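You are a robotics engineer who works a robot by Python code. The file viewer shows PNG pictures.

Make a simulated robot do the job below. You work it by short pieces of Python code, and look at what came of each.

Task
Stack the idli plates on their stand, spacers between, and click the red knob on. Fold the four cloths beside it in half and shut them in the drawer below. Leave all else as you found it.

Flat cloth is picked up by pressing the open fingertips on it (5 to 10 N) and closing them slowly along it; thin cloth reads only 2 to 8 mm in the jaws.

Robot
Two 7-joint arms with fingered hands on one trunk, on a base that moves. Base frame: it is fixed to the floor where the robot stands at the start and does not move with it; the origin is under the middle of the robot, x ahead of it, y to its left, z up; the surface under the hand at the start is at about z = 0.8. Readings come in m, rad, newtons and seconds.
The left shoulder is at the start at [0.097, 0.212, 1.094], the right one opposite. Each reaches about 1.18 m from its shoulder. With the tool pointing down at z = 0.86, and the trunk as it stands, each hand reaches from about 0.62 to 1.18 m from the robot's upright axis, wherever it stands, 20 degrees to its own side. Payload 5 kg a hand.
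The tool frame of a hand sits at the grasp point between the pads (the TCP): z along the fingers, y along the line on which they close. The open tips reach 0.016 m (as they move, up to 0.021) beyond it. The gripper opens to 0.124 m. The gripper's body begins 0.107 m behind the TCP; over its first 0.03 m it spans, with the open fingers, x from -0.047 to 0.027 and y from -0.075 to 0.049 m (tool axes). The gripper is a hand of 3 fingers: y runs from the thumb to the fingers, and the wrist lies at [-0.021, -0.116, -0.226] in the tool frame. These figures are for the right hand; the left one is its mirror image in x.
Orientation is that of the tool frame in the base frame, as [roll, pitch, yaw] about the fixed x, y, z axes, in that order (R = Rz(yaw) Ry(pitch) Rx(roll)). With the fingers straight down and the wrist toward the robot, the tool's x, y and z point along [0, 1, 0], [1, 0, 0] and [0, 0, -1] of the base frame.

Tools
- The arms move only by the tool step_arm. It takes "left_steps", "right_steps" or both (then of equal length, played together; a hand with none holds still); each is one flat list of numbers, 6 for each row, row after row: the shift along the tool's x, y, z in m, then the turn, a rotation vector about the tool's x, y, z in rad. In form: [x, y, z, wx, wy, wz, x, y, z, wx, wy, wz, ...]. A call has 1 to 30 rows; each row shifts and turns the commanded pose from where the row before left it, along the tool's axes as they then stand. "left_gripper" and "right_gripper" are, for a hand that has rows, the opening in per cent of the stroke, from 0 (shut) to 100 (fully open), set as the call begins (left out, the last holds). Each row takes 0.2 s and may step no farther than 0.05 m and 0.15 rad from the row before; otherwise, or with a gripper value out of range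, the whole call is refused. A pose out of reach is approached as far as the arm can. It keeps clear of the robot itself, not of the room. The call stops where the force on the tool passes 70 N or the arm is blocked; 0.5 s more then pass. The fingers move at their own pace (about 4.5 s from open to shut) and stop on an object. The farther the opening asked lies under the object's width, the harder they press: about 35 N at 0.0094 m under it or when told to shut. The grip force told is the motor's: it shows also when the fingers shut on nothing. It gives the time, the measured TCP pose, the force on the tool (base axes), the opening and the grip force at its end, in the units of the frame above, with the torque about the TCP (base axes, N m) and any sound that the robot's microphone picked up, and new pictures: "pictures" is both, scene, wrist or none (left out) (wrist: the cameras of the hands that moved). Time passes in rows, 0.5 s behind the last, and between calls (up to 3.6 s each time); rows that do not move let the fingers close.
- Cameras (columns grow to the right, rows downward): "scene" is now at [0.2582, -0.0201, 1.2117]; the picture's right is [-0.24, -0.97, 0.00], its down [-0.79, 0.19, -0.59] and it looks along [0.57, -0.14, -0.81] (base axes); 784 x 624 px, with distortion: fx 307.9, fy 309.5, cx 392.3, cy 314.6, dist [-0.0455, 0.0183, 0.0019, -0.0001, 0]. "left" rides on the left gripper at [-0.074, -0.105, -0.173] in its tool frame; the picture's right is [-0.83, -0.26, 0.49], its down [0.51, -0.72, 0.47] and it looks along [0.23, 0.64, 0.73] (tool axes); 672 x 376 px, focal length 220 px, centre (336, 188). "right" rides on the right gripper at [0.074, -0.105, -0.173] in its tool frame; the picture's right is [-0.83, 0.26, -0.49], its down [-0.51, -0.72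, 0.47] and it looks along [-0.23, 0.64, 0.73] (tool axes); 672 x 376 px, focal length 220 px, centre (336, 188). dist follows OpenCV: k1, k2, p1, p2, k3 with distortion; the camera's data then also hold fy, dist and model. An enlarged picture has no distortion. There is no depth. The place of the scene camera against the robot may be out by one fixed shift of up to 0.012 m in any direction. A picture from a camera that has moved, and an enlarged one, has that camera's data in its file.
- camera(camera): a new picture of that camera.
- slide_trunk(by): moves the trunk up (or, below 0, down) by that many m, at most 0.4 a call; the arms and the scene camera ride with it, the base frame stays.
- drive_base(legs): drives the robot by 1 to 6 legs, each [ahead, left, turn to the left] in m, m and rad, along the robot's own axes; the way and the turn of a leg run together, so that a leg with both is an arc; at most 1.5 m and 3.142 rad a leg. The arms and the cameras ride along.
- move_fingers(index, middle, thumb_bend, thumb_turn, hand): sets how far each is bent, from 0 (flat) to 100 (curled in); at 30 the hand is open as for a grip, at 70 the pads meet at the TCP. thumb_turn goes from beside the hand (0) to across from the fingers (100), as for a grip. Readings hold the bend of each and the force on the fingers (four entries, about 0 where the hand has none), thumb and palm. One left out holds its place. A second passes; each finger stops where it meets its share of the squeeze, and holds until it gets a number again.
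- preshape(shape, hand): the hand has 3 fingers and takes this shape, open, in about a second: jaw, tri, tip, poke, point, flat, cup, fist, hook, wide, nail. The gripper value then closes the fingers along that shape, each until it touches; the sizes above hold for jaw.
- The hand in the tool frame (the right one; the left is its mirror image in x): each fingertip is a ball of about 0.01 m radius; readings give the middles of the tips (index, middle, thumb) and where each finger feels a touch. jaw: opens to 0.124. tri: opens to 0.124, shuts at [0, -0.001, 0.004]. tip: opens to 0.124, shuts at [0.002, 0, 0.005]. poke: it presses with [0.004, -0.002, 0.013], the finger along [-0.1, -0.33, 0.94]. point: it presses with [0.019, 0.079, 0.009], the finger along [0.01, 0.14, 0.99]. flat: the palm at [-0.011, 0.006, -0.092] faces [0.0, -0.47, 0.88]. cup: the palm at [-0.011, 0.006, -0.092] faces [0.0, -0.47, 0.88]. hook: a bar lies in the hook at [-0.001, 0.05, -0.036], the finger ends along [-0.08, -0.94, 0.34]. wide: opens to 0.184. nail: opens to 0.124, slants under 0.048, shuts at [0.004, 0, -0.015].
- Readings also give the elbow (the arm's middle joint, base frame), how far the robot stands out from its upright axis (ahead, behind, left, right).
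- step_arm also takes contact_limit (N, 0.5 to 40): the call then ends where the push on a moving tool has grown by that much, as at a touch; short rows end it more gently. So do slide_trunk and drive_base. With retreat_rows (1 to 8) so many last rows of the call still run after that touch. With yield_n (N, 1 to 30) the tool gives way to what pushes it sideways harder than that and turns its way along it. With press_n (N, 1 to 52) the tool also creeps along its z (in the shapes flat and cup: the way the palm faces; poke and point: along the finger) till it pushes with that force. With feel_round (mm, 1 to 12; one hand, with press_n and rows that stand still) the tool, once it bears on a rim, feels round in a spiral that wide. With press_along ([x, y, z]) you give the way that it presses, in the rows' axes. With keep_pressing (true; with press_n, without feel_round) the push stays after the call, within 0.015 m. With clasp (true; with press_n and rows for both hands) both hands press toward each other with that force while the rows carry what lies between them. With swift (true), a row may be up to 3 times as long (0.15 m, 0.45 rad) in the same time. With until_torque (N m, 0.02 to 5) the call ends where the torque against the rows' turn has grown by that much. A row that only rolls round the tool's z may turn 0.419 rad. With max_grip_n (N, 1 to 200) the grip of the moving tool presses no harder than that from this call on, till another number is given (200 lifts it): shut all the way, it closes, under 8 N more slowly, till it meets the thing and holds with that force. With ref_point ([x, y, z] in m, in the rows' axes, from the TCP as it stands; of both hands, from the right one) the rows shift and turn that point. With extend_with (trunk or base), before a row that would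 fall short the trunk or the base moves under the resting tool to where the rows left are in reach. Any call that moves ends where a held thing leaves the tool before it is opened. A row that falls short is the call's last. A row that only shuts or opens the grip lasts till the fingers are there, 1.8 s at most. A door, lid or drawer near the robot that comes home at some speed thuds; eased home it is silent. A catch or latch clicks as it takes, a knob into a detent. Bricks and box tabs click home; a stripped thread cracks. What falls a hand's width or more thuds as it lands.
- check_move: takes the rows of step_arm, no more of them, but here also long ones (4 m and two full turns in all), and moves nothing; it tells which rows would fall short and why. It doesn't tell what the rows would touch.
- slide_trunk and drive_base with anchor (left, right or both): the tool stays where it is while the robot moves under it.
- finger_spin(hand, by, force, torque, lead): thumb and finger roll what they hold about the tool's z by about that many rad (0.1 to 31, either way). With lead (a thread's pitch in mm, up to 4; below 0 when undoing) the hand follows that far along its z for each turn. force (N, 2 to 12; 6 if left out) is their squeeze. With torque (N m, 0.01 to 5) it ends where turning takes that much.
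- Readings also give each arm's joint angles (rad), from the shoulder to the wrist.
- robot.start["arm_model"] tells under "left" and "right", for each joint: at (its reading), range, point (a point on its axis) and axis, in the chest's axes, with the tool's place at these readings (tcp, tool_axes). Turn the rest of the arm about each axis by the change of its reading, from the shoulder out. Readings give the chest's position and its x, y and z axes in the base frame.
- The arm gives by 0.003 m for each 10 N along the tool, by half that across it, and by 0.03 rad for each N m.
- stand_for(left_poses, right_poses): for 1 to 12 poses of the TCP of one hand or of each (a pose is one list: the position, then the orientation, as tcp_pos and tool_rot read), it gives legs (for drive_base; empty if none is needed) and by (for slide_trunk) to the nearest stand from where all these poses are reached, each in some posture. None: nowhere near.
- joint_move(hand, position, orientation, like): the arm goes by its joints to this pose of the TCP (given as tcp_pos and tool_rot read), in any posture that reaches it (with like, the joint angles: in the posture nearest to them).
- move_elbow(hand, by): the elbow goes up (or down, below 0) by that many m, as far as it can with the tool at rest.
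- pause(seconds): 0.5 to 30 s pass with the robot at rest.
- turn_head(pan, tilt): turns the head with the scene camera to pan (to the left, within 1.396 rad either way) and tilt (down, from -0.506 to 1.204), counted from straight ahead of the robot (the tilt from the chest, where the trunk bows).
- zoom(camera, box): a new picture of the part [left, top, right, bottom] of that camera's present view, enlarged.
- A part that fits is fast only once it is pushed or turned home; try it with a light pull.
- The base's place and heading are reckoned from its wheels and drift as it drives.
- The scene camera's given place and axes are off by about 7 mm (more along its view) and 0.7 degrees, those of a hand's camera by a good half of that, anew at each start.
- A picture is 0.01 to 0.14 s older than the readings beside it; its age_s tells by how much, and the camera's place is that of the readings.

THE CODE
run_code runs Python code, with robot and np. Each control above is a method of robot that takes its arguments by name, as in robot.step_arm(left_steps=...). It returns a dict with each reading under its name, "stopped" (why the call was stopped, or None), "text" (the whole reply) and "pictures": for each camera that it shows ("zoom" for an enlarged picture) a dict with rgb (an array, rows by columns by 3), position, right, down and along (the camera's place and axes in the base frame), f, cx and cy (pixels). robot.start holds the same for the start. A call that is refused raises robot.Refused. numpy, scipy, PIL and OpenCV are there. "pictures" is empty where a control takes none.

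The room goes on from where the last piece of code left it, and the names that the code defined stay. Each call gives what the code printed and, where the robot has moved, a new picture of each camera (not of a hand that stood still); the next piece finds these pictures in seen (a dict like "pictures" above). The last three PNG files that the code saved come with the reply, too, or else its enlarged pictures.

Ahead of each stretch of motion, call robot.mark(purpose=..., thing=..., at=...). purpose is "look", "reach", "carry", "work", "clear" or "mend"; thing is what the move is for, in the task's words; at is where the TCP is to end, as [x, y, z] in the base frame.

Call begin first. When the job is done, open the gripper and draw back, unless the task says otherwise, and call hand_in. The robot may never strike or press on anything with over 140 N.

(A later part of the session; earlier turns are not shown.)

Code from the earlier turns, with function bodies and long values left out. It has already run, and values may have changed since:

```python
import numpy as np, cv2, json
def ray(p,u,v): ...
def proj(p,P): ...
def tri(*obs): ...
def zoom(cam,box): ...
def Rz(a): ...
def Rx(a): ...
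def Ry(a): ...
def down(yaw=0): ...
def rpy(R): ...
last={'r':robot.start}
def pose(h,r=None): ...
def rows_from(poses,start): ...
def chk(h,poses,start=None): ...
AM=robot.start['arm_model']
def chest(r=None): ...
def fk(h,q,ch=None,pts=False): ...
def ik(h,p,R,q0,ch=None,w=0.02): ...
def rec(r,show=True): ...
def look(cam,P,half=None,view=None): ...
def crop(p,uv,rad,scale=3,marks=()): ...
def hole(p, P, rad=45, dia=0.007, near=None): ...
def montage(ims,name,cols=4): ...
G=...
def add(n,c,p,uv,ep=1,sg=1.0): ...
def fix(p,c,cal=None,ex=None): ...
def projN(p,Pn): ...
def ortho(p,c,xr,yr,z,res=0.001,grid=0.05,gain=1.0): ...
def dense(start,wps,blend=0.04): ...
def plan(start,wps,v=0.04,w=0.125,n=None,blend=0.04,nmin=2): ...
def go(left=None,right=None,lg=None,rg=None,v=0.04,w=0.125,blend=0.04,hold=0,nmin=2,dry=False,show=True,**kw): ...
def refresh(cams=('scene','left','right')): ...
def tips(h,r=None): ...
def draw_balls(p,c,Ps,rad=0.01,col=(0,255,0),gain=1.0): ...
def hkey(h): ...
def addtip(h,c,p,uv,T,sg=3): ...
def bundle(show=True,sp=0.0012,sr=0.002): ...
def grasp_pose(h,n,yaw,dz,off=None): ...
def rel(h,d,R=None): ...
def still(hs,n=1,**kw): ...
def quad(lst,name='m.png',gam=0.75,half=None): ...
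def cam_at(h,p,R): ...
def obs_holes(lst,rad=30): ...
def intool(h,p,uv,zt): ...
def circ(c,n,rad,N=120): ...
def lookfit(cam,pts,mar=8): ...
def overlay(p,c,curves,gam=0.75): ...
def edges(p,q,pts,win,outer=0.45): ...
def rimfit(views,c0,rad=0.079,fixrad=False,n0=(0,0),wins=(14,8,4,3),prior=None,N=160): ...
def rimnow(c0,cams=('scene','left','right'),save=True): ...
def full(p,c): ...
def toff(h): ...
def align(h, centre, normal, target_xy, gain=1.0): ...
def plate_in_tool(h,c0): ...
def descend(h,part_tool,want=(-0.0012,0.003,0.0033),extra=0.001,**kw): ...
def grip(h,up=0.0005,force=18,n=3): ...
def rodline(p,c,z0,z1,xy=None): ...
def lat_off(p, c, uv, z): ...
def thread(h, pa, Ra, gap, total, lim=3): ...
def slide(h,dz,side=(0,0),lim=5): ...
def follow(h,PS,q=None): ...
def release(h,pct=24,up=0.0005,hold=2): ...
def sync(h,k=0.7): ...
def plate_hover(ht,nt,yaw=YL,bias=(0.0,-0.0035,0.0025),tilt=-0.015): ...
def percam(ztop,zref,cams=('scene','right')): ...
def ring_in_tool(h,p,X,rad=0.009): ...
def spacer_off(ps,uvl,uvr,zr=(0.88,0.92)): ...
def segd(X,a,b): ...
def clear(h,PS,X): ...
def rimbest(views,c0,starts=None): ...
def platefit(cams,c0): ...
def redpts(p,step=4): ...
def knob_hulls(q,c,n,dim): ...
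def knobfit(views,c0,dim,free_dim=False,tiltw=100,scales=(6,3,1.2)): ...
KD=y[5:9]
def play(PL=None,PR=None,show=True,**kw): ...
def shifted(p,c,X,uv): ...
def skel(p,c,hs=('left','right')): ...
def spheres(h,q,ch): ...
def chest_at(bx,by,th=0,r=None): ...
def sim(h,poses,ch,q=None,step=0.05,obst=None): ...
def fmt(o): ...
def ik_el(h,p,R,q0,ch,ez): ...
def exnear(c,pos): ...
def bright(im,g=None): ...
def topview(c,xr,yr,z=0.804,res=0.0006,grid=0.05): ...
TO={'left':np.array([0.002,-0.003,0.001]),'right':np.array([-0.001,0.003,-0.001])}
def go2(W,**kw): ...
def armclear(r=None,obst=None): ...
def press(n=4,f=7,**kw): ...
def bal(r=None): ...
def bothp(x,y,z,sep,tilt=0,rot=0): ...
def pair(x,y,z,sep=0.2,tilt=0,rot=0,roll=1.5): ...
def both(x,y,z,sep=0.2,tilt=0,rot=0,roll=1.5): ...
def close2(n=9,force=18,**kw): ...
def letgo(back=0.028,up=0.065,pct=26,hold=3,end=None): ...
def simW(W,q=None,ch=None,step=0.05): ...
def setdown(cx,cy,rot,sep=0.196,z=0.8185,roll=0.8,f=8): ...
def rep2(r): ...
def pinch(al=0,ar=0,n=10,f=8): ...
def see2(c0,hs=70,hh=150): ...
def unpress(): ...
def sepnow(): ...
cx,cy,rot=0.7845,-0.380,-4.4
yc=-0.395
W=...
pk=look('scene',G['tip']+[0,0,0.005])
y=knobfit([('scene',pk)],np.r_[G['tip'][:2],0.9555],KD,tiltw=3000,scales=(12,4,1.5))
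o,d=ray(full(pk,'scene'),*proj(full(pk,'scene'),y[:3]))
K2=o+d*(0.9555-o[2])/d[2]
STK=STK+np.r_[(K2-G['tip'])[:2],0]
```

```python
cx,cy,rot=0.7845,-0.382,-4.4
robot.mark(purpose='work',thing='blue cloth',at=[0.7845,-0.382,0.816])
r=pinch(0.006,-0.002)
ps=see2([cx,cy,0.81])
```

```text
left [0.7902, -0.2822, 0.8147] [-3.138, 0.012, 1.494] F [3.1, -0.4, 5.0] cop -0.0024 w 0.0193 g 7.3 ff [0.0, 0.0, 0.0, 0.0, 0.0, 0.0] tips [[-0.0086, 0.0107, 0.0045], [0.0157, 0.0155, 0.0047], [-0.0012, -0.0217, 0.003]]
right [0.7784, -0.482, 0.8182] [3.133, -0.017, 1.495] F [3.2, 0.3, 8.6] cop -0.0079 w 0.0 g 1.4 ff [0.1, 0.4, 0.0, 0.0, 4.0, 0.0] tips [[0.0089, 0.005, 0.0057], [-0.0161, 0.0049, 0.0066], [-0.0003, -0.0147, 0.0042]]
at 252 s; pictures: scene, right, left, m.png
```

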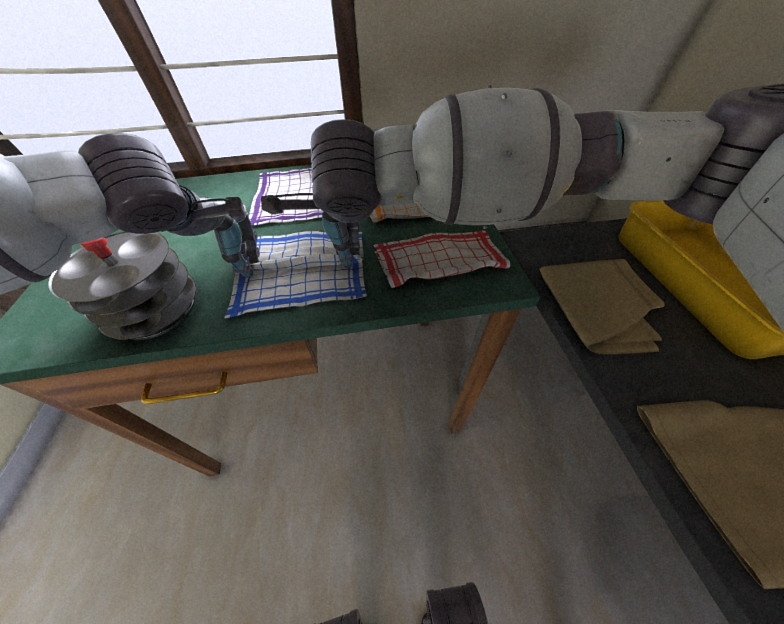

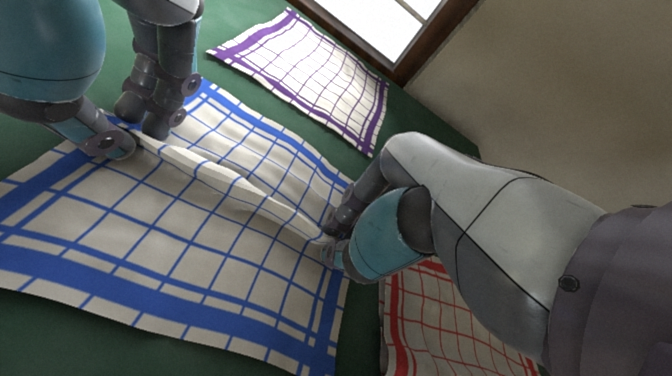

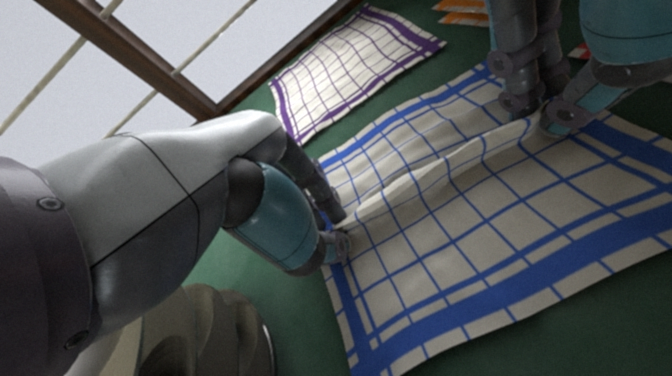

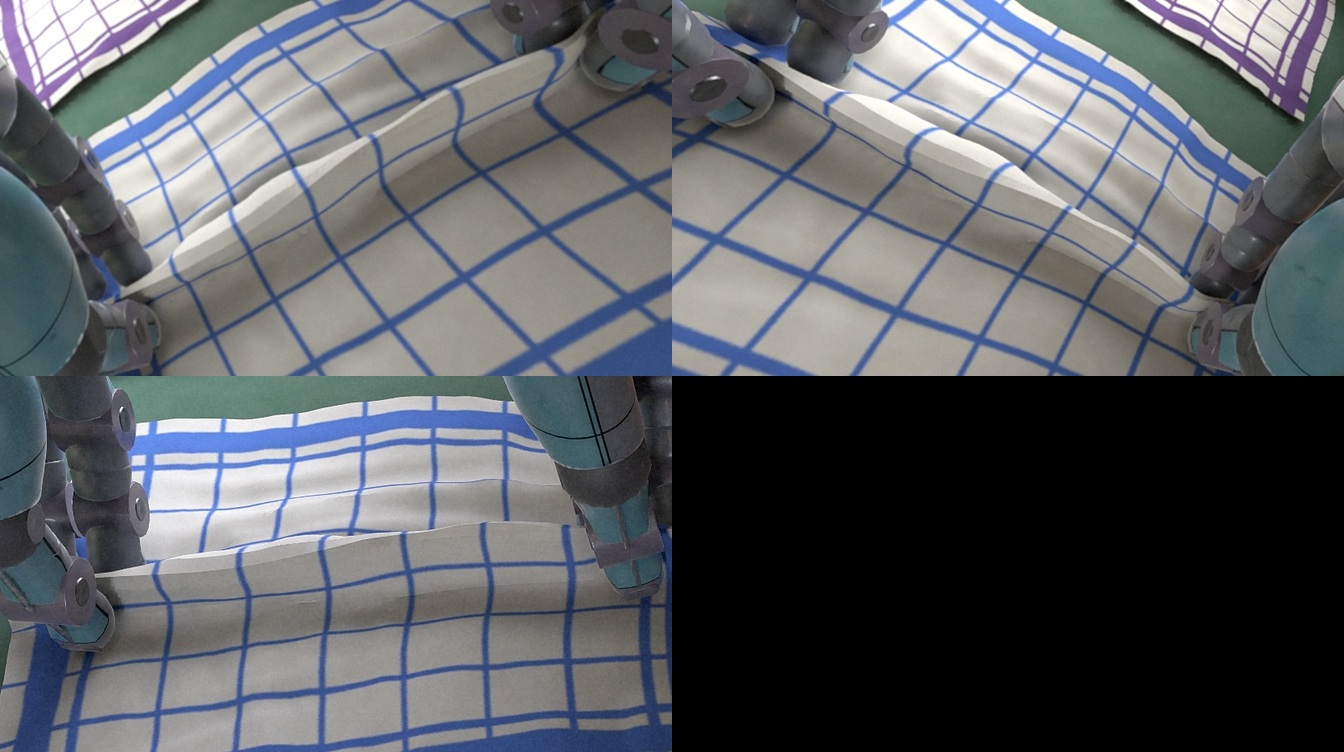

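```python
r=close2(6,18,press_n=3)
ps=see2([cx,cy,0.81])
```

```text
left [0.7889, -0.2827, 0.8144] [-0.4, -1.5, 3.0] w 0.0 g 18.4 [[-0.0082, 0.004, 0.0049], [0.0154, 0.0019, 0.0034], [-0.0005, -0.0133, 0.0035]]
right [0.7784, -0.4822, 0.8182] [2.3, 0.8, 3.4] w 0.0 g 17.7 [[0.012, 0.0043, 0.0056], [-0.015, 0.0026, 0.0056], [0.0003, -0.013, 0.0028]]
at 254 s; pictures: scene, left, m.png
```

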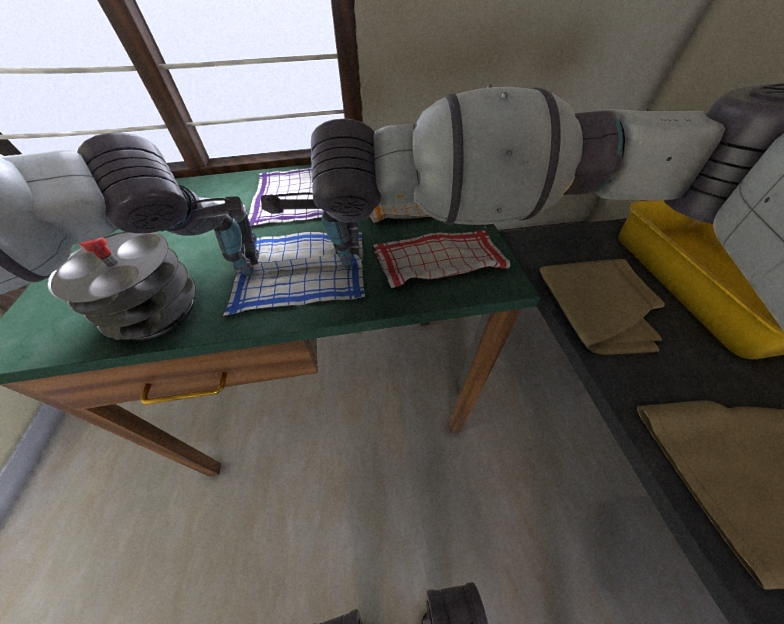

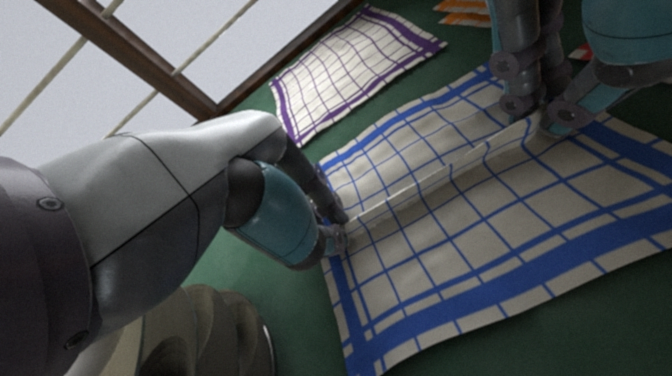

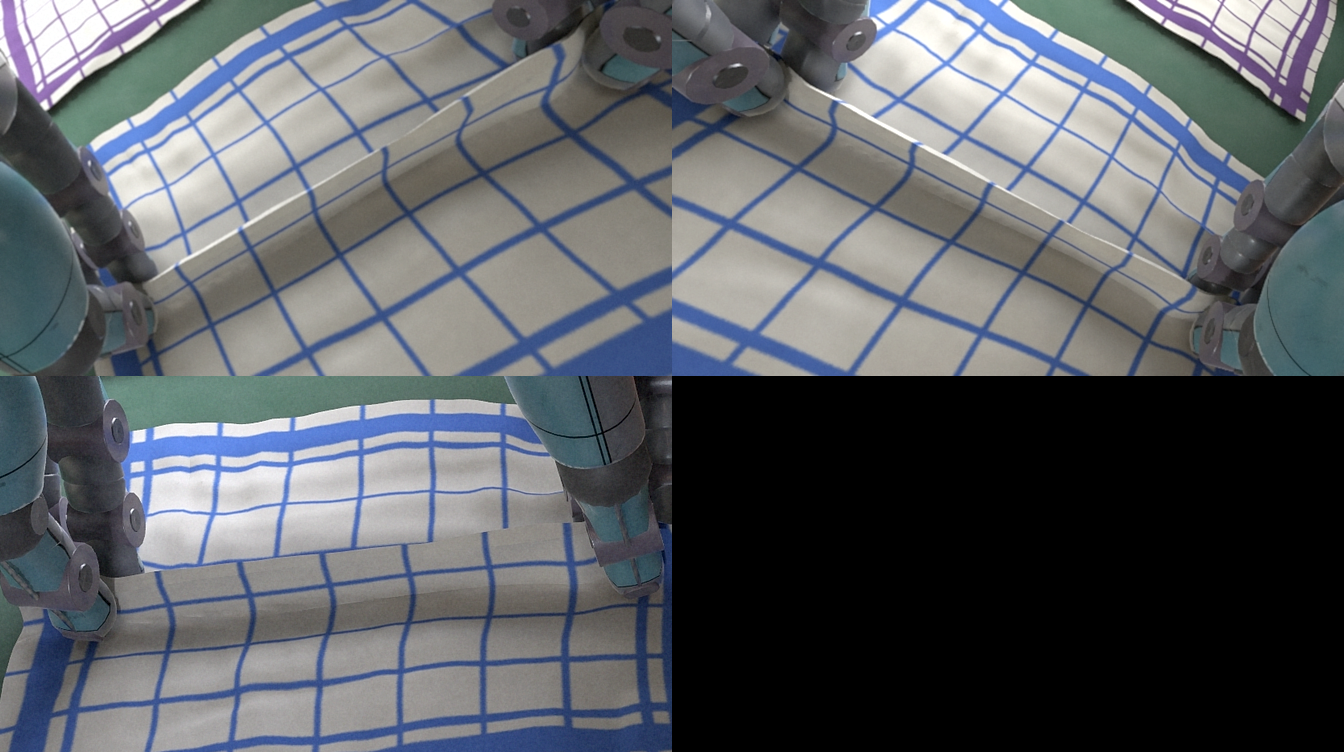

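```python
unpress(); S_=sepnow()-0.002;print(S_)
W1=[both(cx,cy,0.87,S_,6,rot,1.2), both(0.85,-0.395,0.942,S_,28)]
W2=[both(0.80,-0.395,0.892,S_,30),both(0.765,-0.395,0.865,S_,27),both(0.725,-0.395,0.831,S_,24)]
q=simW(W1);simW(W2,q)
robot.mark(purpose='work',thing='blue cloth',at=[0.85,-0.395,0.942])
r=go2(W1,v=0.025)
ps=see2([0.85,-0.395,0.88],90,170)
```

```text
0.19197035856027075
left c0.06 e0.000 m0.40(j4) el[0.42 0.13 1.1 ] | c0.09 e0.000 m0.36(j4) el[0.44 0.12 1.09]
right c0.21 e0.000 m0.43(j4) el[ 0.55 -0.93  1.09] | c0.22 e0.000 m0.16(j5) el[ 0.53 -0.95  1.1 ]
left c0.07 e0.000 m0.24(j4) el[0.41 0.14 1.07] | c0.07 e0.000 m0.18(j4) el[0.4  0.14 1.06] | c0.06 e0.000 m0.11(j4) el[0.39 0.15 1.05]
right c0.22 e0.000 m0.00(j5) el[ 0.53 -0.96  1.07] | c0.23 e0.000 m0.01(j5) el[ 0.53 -0.96  1.06] | c0.24 e0.000 m0.00(j5) el[ 0.52 -0.96  1.04]
t 255.8 stopped: None
left [0.8482, -0.2954, 0.9405] [2.651, 0.017, 1.558] F [-0.3, 0.3, 0.2] M [-0.03, 0.06, -0.04] w 0.0 g 18.2 ff [0.0, 0.0, 0.0, 0.0, 0.0, 0.0]
right [0.8507, -0.4935, 0.9425] [2.656, -0.02, 1.58] F [-0.4, 0.5, -0.3] M [-0.05, -0.08, -0.07] w 0.0 g 18.0 ff [0.1, 0.0, 0.0, 0.0, 0.0, 0.1]
{"left joints allow a turn about the tool's z of": [1.047, -1.745], "right joints allow a turn about the tool's z of": [5.061, -1.222], 'robot x, y, heading': [0.0429, -0.4643, 0.004], 'chest position': [0.1243, -0.4648, 1.1042]}
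  left rows 8 err [ 0.0002  0.0006 -0.0005] [ 0.0061 -0.0018 -0.0005] q [2.213, 0.976, -1.609, 2.152, 0.454, -1.18, 1.429] elbow [0.436, 0.1241, 1.096]
  right rows 8 err [-0.0003  0.0005 -0.0005] [-0.0031  0.0032 -0.003 ] q [2.222, 0.684, -1.611, 2.087, -2.695, 1.393, -1.599] elbow [0.536, -0.95, 1.1011]
at 256 s; pictures: scene, right, left, m.png
```

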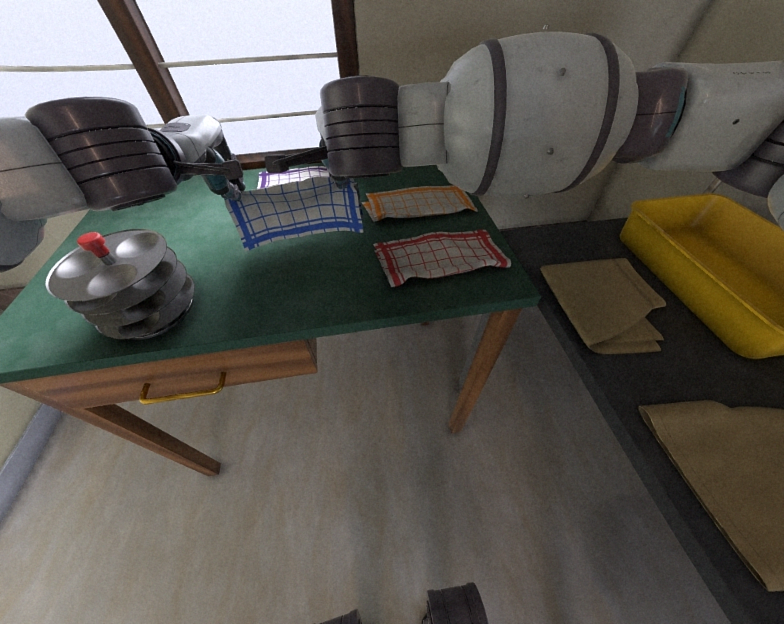

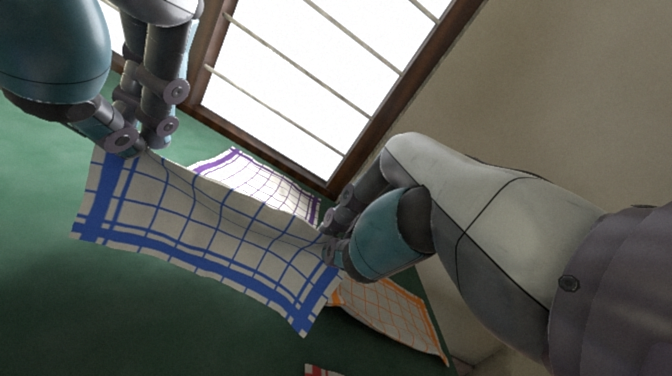

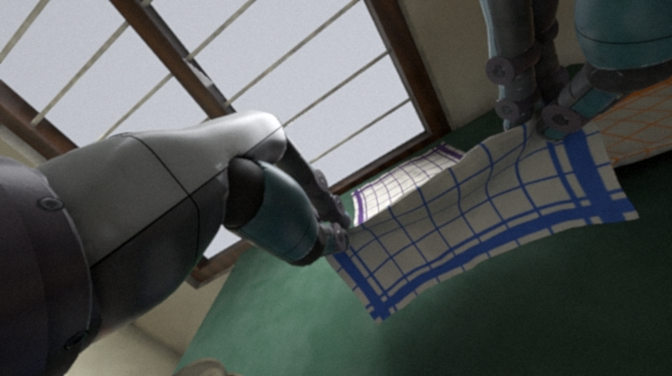

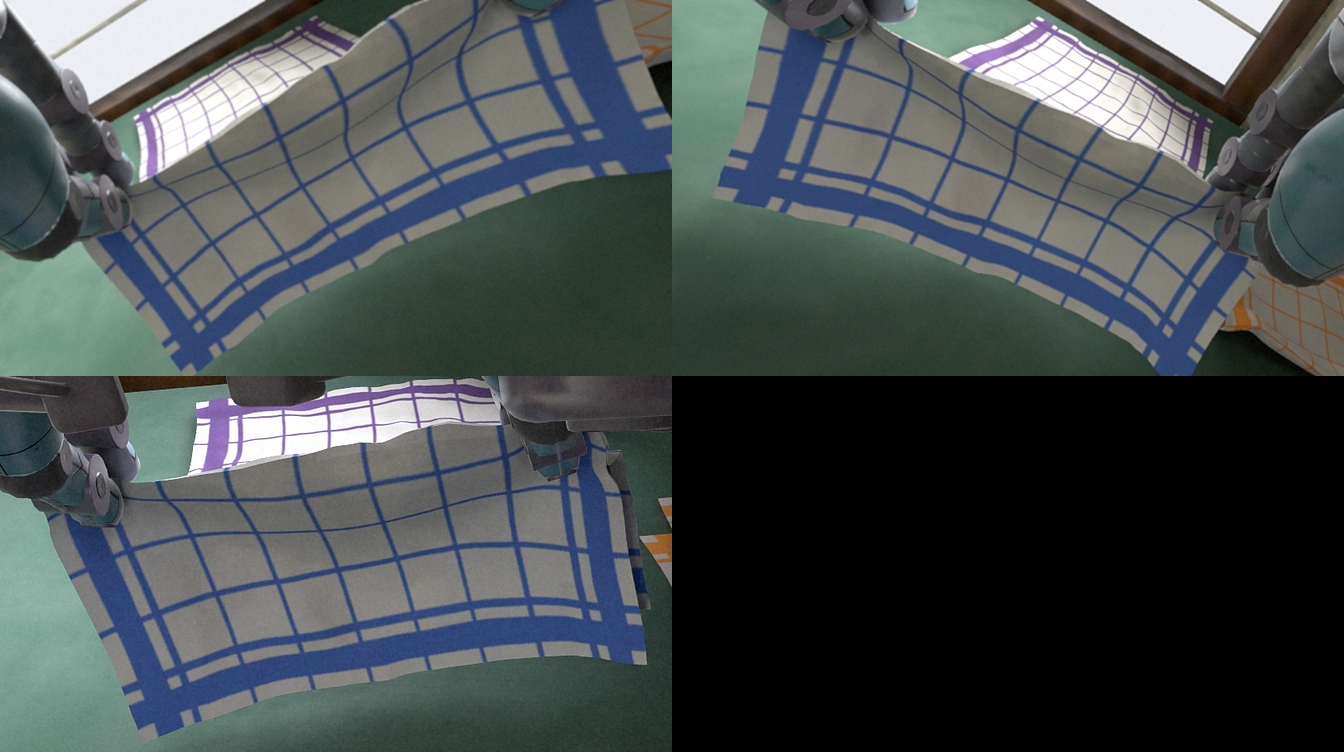

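```python
robot.mark(purpose='work',thing='blue cloth',at=[0.725,-0.395,0.831])
r=go2(W2,v=0.018,blend=0.015)
ps=see2([0.77,-0.395,0.81],80,170)
```

```text
t 259.2 stopped: None
left [0.7241, -0.2948, 0.8293] [2.721, 0.021, 1.558] F [0.1, -0.5, 0.2] M [0.01, 0.06, 0.02] w 0.0 g 18.0 ff [0.0, 0.1, 0.1, 0.0, 0.0, 0.1]
right [0.7251, -0.4939, 0.8318] [2.726, -0.019, 1.583] F [-0.1, 0.5, -0.1] M [-0.02, -0.01, -0.01] w 0.0 g 17.9 ff [0.0, 0.0, 0.0, 0.0, 0.0, 0.0]
{"left joints allow a turn about the tool's z of": [1.222, -1.396], "right joints allow a turn about the tool's z of": [5.585, -1.571], 'robot x, y, heading': [0.043, -0.4643, 0.004], 'chest position': [0.1241, -0.465, 1.106]}
  left rows 12 err [ 0.0011  0.0012 -0.0007] [ 0.0029 -0.0016 -0.0021] q [2.044, 1.07, -1.702, 2.4, 0.244, -1.293, 1.583] elbow [0.395, 0.1498, 1.0501]
  right rows 12 err [-0.0009  0.0001 -0.0002] [-0.005   0.0034  0.0016] q [2.073, 0.712, -1.717, 2.33, -2.854, 1.566, -1.44] elbow [0.5251, -0.9598, 1.0429]
at 259 s; pictures: scene, right, left, m.png
```

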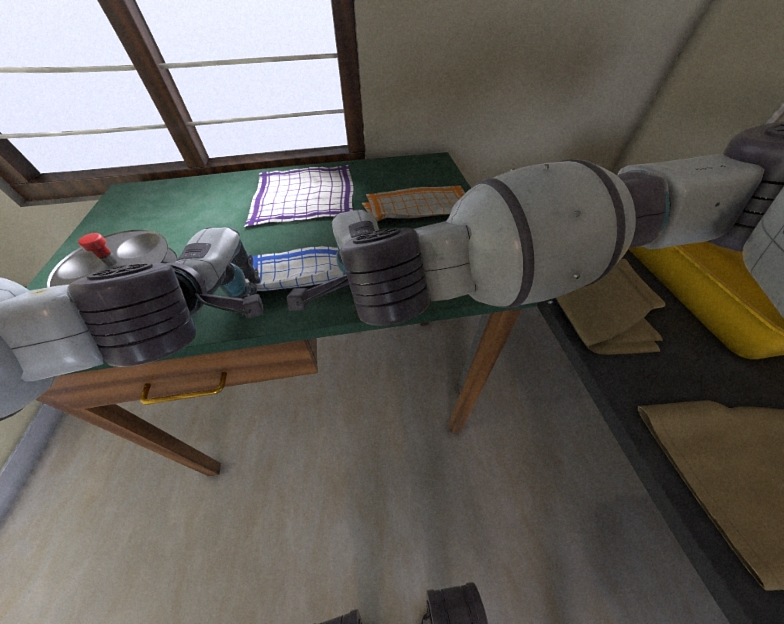

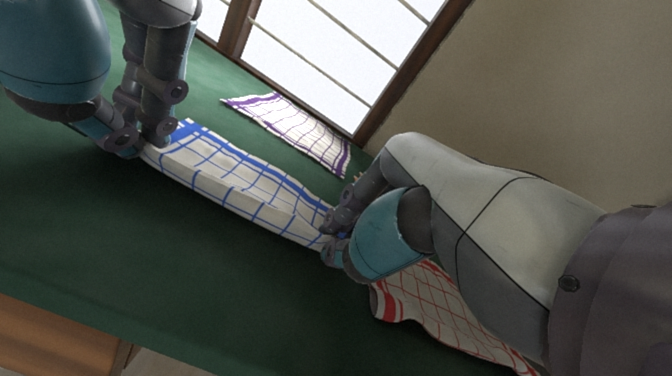

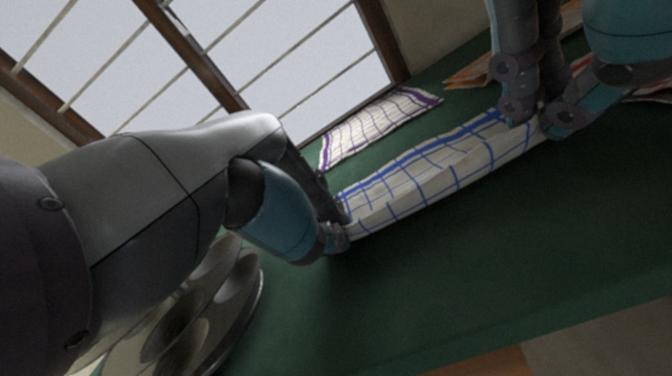

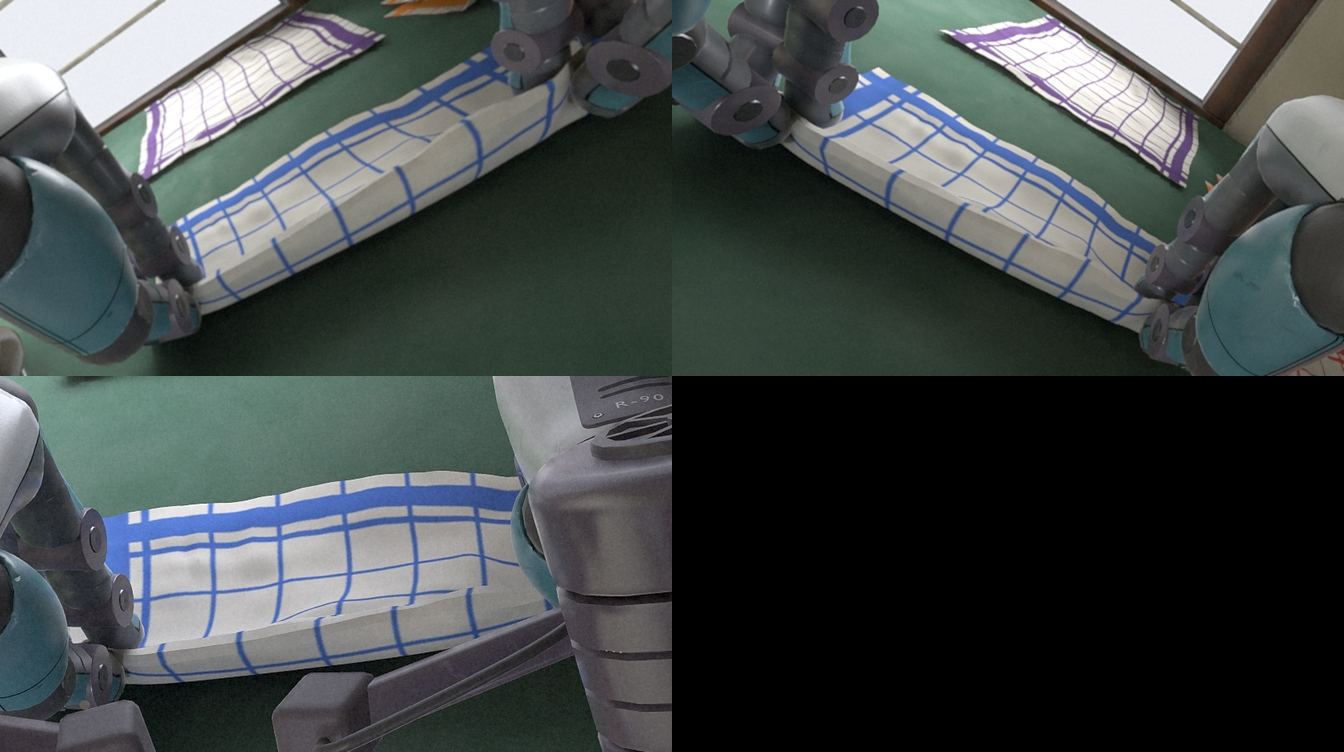

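```python
refresh()
o=topview('scene',(0.88,1.25),(-0.58,-0.2),res=0.0005)
o2=topview('right',(0.88,1.25),(-0.58,-0.2),res=0.0005)
from PIL import Image
Image.fromarray(np.hstack([o,o2])).save('tv.png')
print(TO)
```

```text
{'left': array([ 0.002, -0.003,  0.001]), 'right': array([-0.001,  0.003, -0.001])}
at 259 s; pictures: tv.png
```

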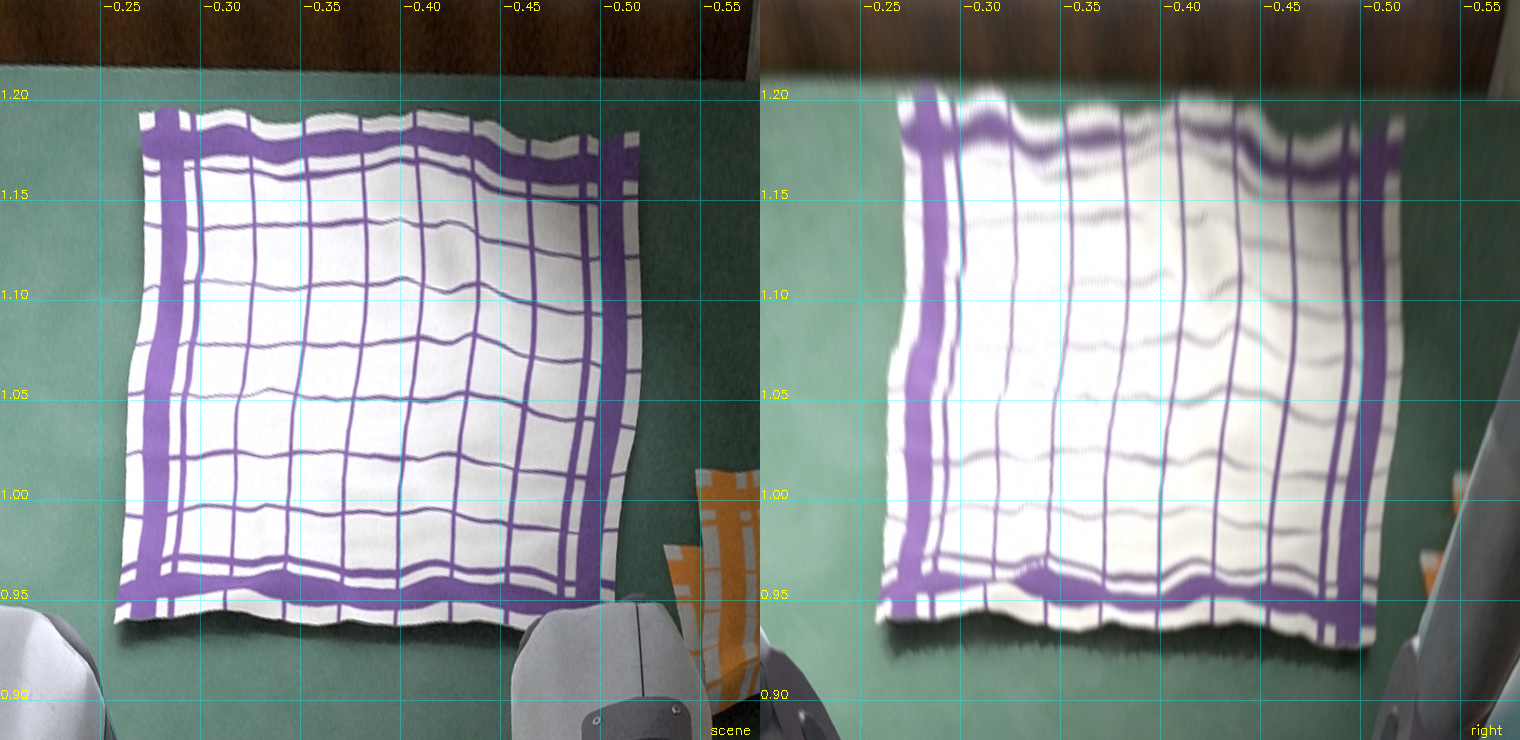

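```python
px,py,prot=1.065,-0.3925,-2.9
Wp=[both(0.70,-0.395,0.87,S_,14),both(0.80,-0.395,0.93,0.196,8,-1),both(1.0,py,0.90,0.196,2,prot,0.8),both(px,py,0.845,0.196,0,prot,0.8),both(px,py,0.816,0.196,0,prot,0.8),
 both(px,py,0.87,0.192,6,prot,1.2),both(1.05,-0.395,0.942,0.192,28),both(1.0,-0.395,0.892,0.192,30),both(0.965,-0.395,0.865,0.192,27),both(0.925,-0.395,0.831,0.192,24)]
q=simW(Wp)
print(armclear())
```

```text
left c0.07 e0.000 m0.09(j4) el[0.4  0.15 1.08] | c0.08 e0.000 m0.40(j4) el[0.44 0.12 1.12] | c0.08 e0.000 m0.74(j1) el[0.54 0.02 1.11] | c0.05 e0.000 m0.81(j1) el[ 0.57 -0.04  1.08] | c0.03 e0.000 m0.84(j1) el[ 0.57 -0.04  1.07] | c0.05 e0.000 m0.80(j1) el[ 0.56 -0.02  1.08] | c0.04 e0.000 m0.87(j1) el[0.52 0.04 1.06] | c-0.00 e0.000 m0.78(j4) el[0.49 0.06 1.03] | c-0.01 e0.000 m0.70(j4) el[0.48 0.08 1.02] | c0.00 e0.000 m0.62(j4) el[0.47 0.09 1.01]
right c0.25 e0.000 m0.17(j4) el[ 0.52 -0.96  1.07] | c0.25 e0.000 m0.45(j4) el[ 0.54 -0.95  1.11] | c0.25 e0.000 m0.70(j5) el[ 0.59 -0.85  1.1 ] | c0.28 e0.000 m0.73(j5) el[ 0.61 -0.8   1.07] | c0.28 e0.000 m0.71(j5) el[ 0.6  -0.8   1.06] | c0.28 e0.000 m0.63(j5) el[ 0.6  -0.82  1.08] | c0.26 e0.000 m0.19(j5) el[ 0.58 -0.88  1.07] | c0.22 e0.000 m0.04(j5) el[ 0.56 -0.9   1.04] | c0.21 e0.000 m0.06(j5) el[ 0.55 -0.91  1.03] | c0.20 e0.000 m0.07(j5) el[ 0.54 -0.92  1.01]
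{'left': np.float64(0.057), 'right': np.float64(0.236)}
at 259 s; pictures: none, as the robot has not moved
```

```python
r=last['r']
print({k:v for k,v in r.items() if k not in('pictures','text')})
print(r['text'][-1500:])
for h in AM: print(h,np.round(AM[h]['range'],2).tolist())
p,R,Pn=fk('left',r['left_joint angles'],chest(r),pts=True);print(np.round(Pn,3))
print(np.linalg.norm(Pn[5]-Pn[1]),np.linalg.norm(Pn[3]-Pn[1]),np.linalg.norm(Pn[5]-Pn[3]))
print(robot.start['text'][:3000])
```

```text
{'stopped': None, 'time_s': 259.2, 'left_tcp_pos': [0.7241, -0.2948, 0.8293], 'left_tool_rot': [2.721, 0.021, 1.558], 'left_force': [0.1, -0.5, 0.2], 'left_moment': [0.01, 0.06, 0.02], 'left_gripper_width': 0.0, 'left_grasp_force': 18.0, 'left_shape': 'jaw', 'left_bend': [70.0, 72.0, 69.0, 100.0], 'left_finger forces': [0.0, 0.1, 0.1, 0.0, 0.0, 0.1], 'left_fingertips': [[-0.0102, 0.0016, 0.0053], [0.0151, -0.0003, 0.0043], [-0.0012, -0.0144, 0.0042]], 'left_joint angles': [2.044, 1.07, -1.702, 2.4, 0.244, -1.293, 1.583], 'left_elbow': [0.395, 0.1498, 1.0501], 'right_tcp_pos': [0.7251, -0.4939, 0.8318], 'right_tool_rot': [2.726, -0.019, 1.583], 'right_force': [-0.1, 0.5, -0.1], 'right_moment': [-0.02, -0.01, -0.01], 'right_gripper_width': 0.0, 'right_grasp_force': 17.9, 'right_shape': 'jaw', 'right_bend': [70.0, 72.0, 69.0, 100.0], 'right_finger forces': [0.0, 0.0, 0.0, 0.0, 0.0, 0.0], 'right_fingertips': [[0.012, 0.0043, 0.0056], [-0.015, 0.0008, 0.005], [-0.0002, -0.0115, 0.0035]], 'right_joint angles': [2.073, 0.712, -1.717, 2.33, -2.854, 1.566, -1.44], 'right_elbow': [0.5251, -0.9598, 1.0429], "left joints allow a turn about the tool's z of": [1.222, -1.396], "right joints allow a turn about the tool's z of": [5.585, -1.571], 'trunk travel left (down, up)': [-0.283, 0.28], 'robot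 x, y, heading': [0.043, -0.4643, 0.004], 'stands out': [0.72, 0.3, 0.69, 0.58], 'chest position': [0.1241, -0.465, 1.106], 'chest axes': [[0.8114, 0.0037, -0.5844], [-0.0045, 1.0, 0.0], [0.5844, 0.0026, 0.8114]], 'head pan, tilt': [-0.201, 0.901]}
time_s: 259.2
left_tcp_pos: [0.7241, -0.2948, 0.8293]
left_tool_rot: [2.721, 0.021, 1.558]
left_force: [0.1, -0.5, 0.2]
left_moment: [0.01, 0.06, 0.02]
left_gripper_width: 0.0
left_grasp_force: 18.0
left_shape: jaw
left_bend: [70.0, 72.0, 69.0, 100.0]
left_finger forces: [0.0, 0.1, 0.1, 0.0, 0.0, 0.1]
left_fingertips: [[-0.0102, 0.0016, 0.0053], [0.0151, -0.0003, 0.0043], [-0.0012, -0.0144, 0.0042]]
left_joint angles: [2.044, 1.07, -1.702, 2.4, 0.244, -1.293, 1.583]
left_elbow: [0.395, 0.1498, 1.0501]
right_tcp_pos: [0.7251, -0.4939, 0.8318]
right_tool_rot: [2.726, -0.019, 1.583]
right_force: [-0.1, 0.5, -0.1]
right_moment: [-0.02, -0.01, -0.01]
right_gripper_width: 0.0
right_grasp_force: 17.9
right_shape: jaw
right_bend: [70.0, 72.0, 69.0, 100.0]
right_finger forces: [0.0, 0.0, 0.0, 0.0, 0.0, 0.0]
right_fingertips: [[0.012, 0.0043, 0.0056], [-0.015, 0.0008, 0.005], [-0.0002, -0.0115, 0.0035]]
right_joint angles: [2.073, 0.712, -1.717, 2.33, -2.854, 1.566, -1.44]
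right_elbow: [0.5251, -0.9598, 1.0429]
left joints allow a turn about the tool's z of: [1.222, -1.396]
right joints allow a turn about the tool's z of: [5.585, -1.571]
trunk travel left (down, up): [-0.283, 0.28]
robot x, y, heading: [0.043, -0.4643, 0.004]
stands out: [0.72, 0.3, 0.69, 0.58]
chest position: [0.1241, -0.465, 1.106]
chest axes: [[0.8114, 0.0037, -0.5844], [-0.0045, 1.0, 0.0], [0.5844, 0.0026, 0.8114]]
head pan, tilt: [-0.201, 0.901]
left [[-1.15, 2.97], [-0.4, 2.57], [-2.57, 2.57], [0.03, 2.51], [-2.86, 2.86], [-2.01, 2.01], [-3.0, 3.0]]
right [[-1.15, 2.97], [-0.4, 2.57], [-2.57, 2.57], [0.03, 2.51], [-2.86, 2.86], [-2.01, 2.01], [-3.0, 3.0]]
[[ 0.14  -0.337  1.094]
 [ 0.139 -0.253  1.094]
 [ 0.207 -0.127  1.084]
 [ 0.395  0.15   1.05 ]
 [ 0.46   0.023  1.024]
 [ 0.527 -0.268  0.988]
 [ 0.575 -0.269  0.961]]
0.4018155595834998 0.47973869796678725 0.44302783267478374
time_s: 0.0
left_tcp_pos: [0.7645, 0.2094, 0.8937]
left_tool_rot: [-3.14, -0.007, 1.574]
left_force: [0.0, 0.0, 0.0]
left_moment: [0.0, 0.0, 0.0]
left_gripper_width: 0.1238
left_grasp_force: 0.0
left_shape: jaw
left_bend: [30.0, 30.0, 30.0, 97.0]
left_finger forces: [0.0, 0.1, 0.1, 0.1, 0.0, 0.0]
left_fingertips: [[-0.009, 0.0704, 0.0045], [0.0162, 0.0716, 0.0053], [0.0001, -0.0719, 0.002]]
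left_joint angles: [1.552, 0.761, -0.677, 2.016, 0.766, -1.698, 0.789]
left_elbow: [0.4041, 0.525, 0.8999]
right_tcp_pos: [0.6057, -0.3563, 0.9071]
right_tool_rot: [3.14, 0.003, 1.567]
right_force: [0.0, 0.0, 0.0]
right_moment: [0.0, 0.0, 0.0]
right_gripper_width: 0.1238
right_grasp_force: 0.0
right_shape: jaw
right_bend: [30.0, 30.0, 30.0, 97.0]
right_finger forces: [0.0, 0.0, 0.0, 0.0, 0.0, 0.0]
right_fingertips: [[0.0088, 0.0714, 0.0041], [-0.016, 0.072, 0.0046], [-0.0004, -0.0723, 0.0019]]
right_joint angles: [1.114, 1.314, -0.279, 2.339, -2.066, 1.449, -2.325]
right_elbow: [0.189, -0.672, 0.9951]
trunk travel left (down, up): [-0.283, 0.28]
robot x, y, heading: [-0.0004, -0.0026, -0.002]
stands out: [0.86, 0.3, 0.62, 0.76]
chest position: [0.0812, 0.0001, 1.106]
chest axes: [[0.8115, 0.0, -0.5843], [0.0, 1.0, 0.0], [0.5843, 0.0, 0.8115]]
head pan, tilt: [-0.239, 0.941]
at 259 s; pictures: none, as the robot has not moved
```

```python
robot.mark(purpose='clear',thing='blue cloth',at=[0.725,-0.395,0.91])
r=letgo(end=both(0.725,-0.395,0.915,0.196,8))
print(armclear())
refresh()
o=topview('scene',(0.62,0.92),(-0.57,-0.22),z=0.806,res=0.0005)
o2=topview('right',(0.62,0.92),(-0.57,-0.22),z=0.806,res=0.0005)
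o3=topview('left',(0.62,0.92),(-0.57,-0.22),z=0.806,res=0.0005)
montage([o,o2,o3],'tv.png',2)
```

```text
t 262.0 stopped: None
left [0.7241, -0.2931, 0.9133] [3.004, 0.019, 1.568] F [-0.1, 0.1, 0.0] M [-0.01, 0.0, 0.01] w 0.0302 g 0.1 ff [0.0, 0.0, 0.0, 0.1, 0.0, 0.0]
right [0.726, -0.4968, 0.9154] [3.007, -0.026, 1.576] F [-0.1, 0.2, 0.0] M [-0.04, -0.01, -0.03] w 0.0325 g 0.2 ff [0.0, 0.0, 0.0, 0.1, 0.0, 0.1]
{"left joints allow a turn about the tool's z of": [4.189, -1.571], "right joints allow a turn about the tool's z of": [5.061, -1.047], 'robot x, y, heading': [0.043, -0.4643, 0.004], 'chest position': [0.1241, -0.4651, 1.1062]}
  left err [ 0.0011  0.0009 -0.0007] [0.0069 0.0021 0.0008] q [2.253, 1.04, -1.571, 2.306, 0.874, -1.351, 1.347] elbow [0.41, 0.1429, 1.11]
  right err [ 0.     -0.0008 -0.0006] [0.0001 0.0051 0.0017] q [2.218, 0.719, -1.527, 2.241, -2.299, 1.543, -1.613] elbow [0.5262, -0.963, 1.1051]
{'left': np.float64(0.081), 'right': np.float64(0.267)}
at 262 s; pictures: scene, right, left, tv.png
```

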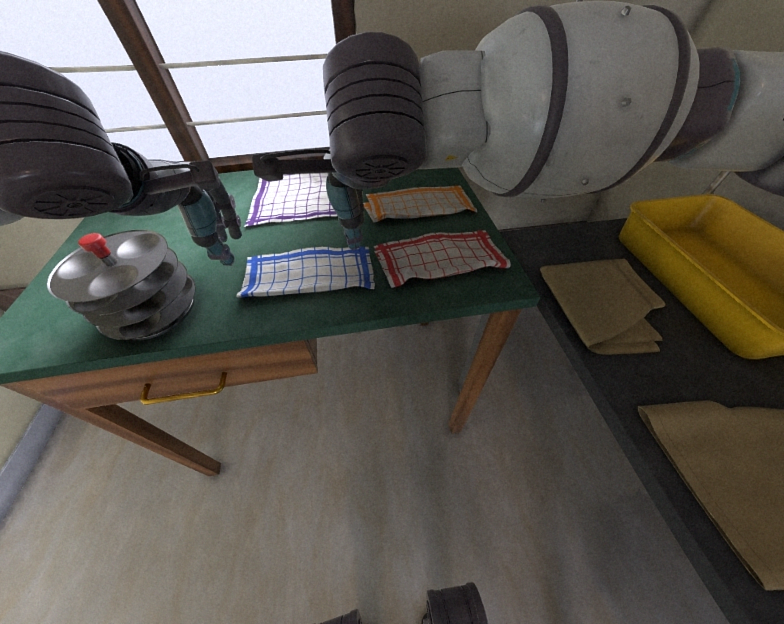

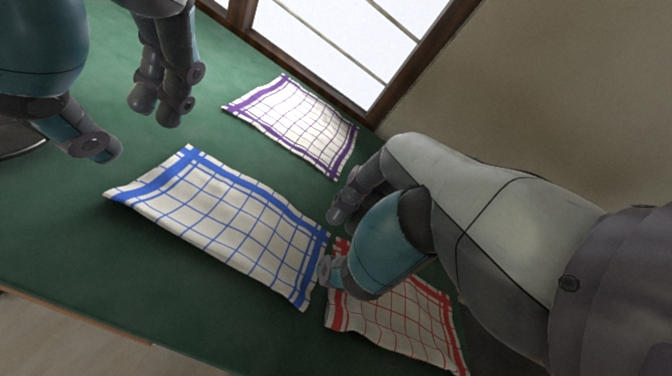

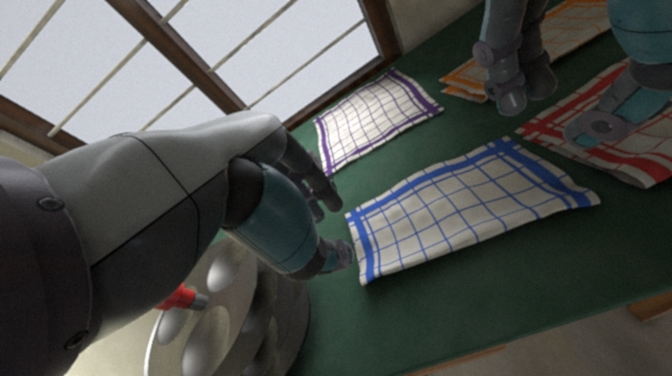

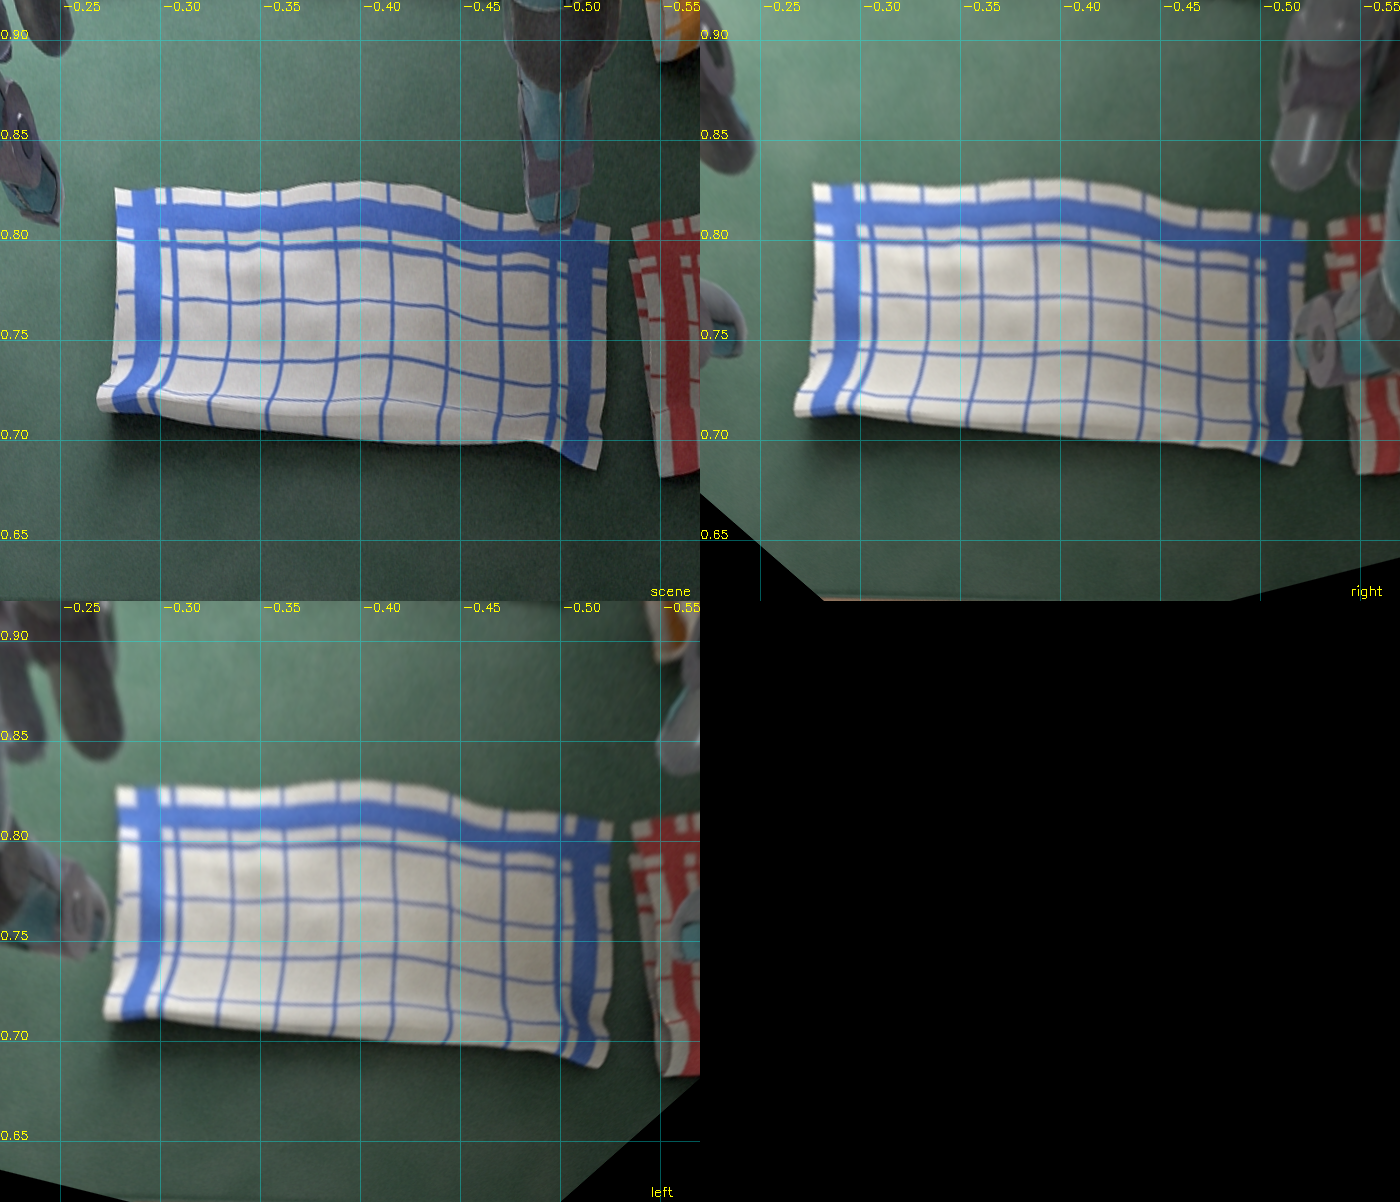

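```python
robot.mark(purpose='look',thing='room behind, before backing off for the drawer',at=list(pose('left')[0]))
r=robot.turn_head(pan=-1.39,tilt=0.9)
p=r['pictures']['scene'];print(p['position'],p['along'],p['right'],p['down'])
```

```text
[ 0.2346 -0.551   1.2153] [ 0.1146 -0.6104 -0.7838] [-0.9828 -0.1846  0.    ] [-0.1447  0.7703 -0.6211]
at 264 s; pictures: scene
```

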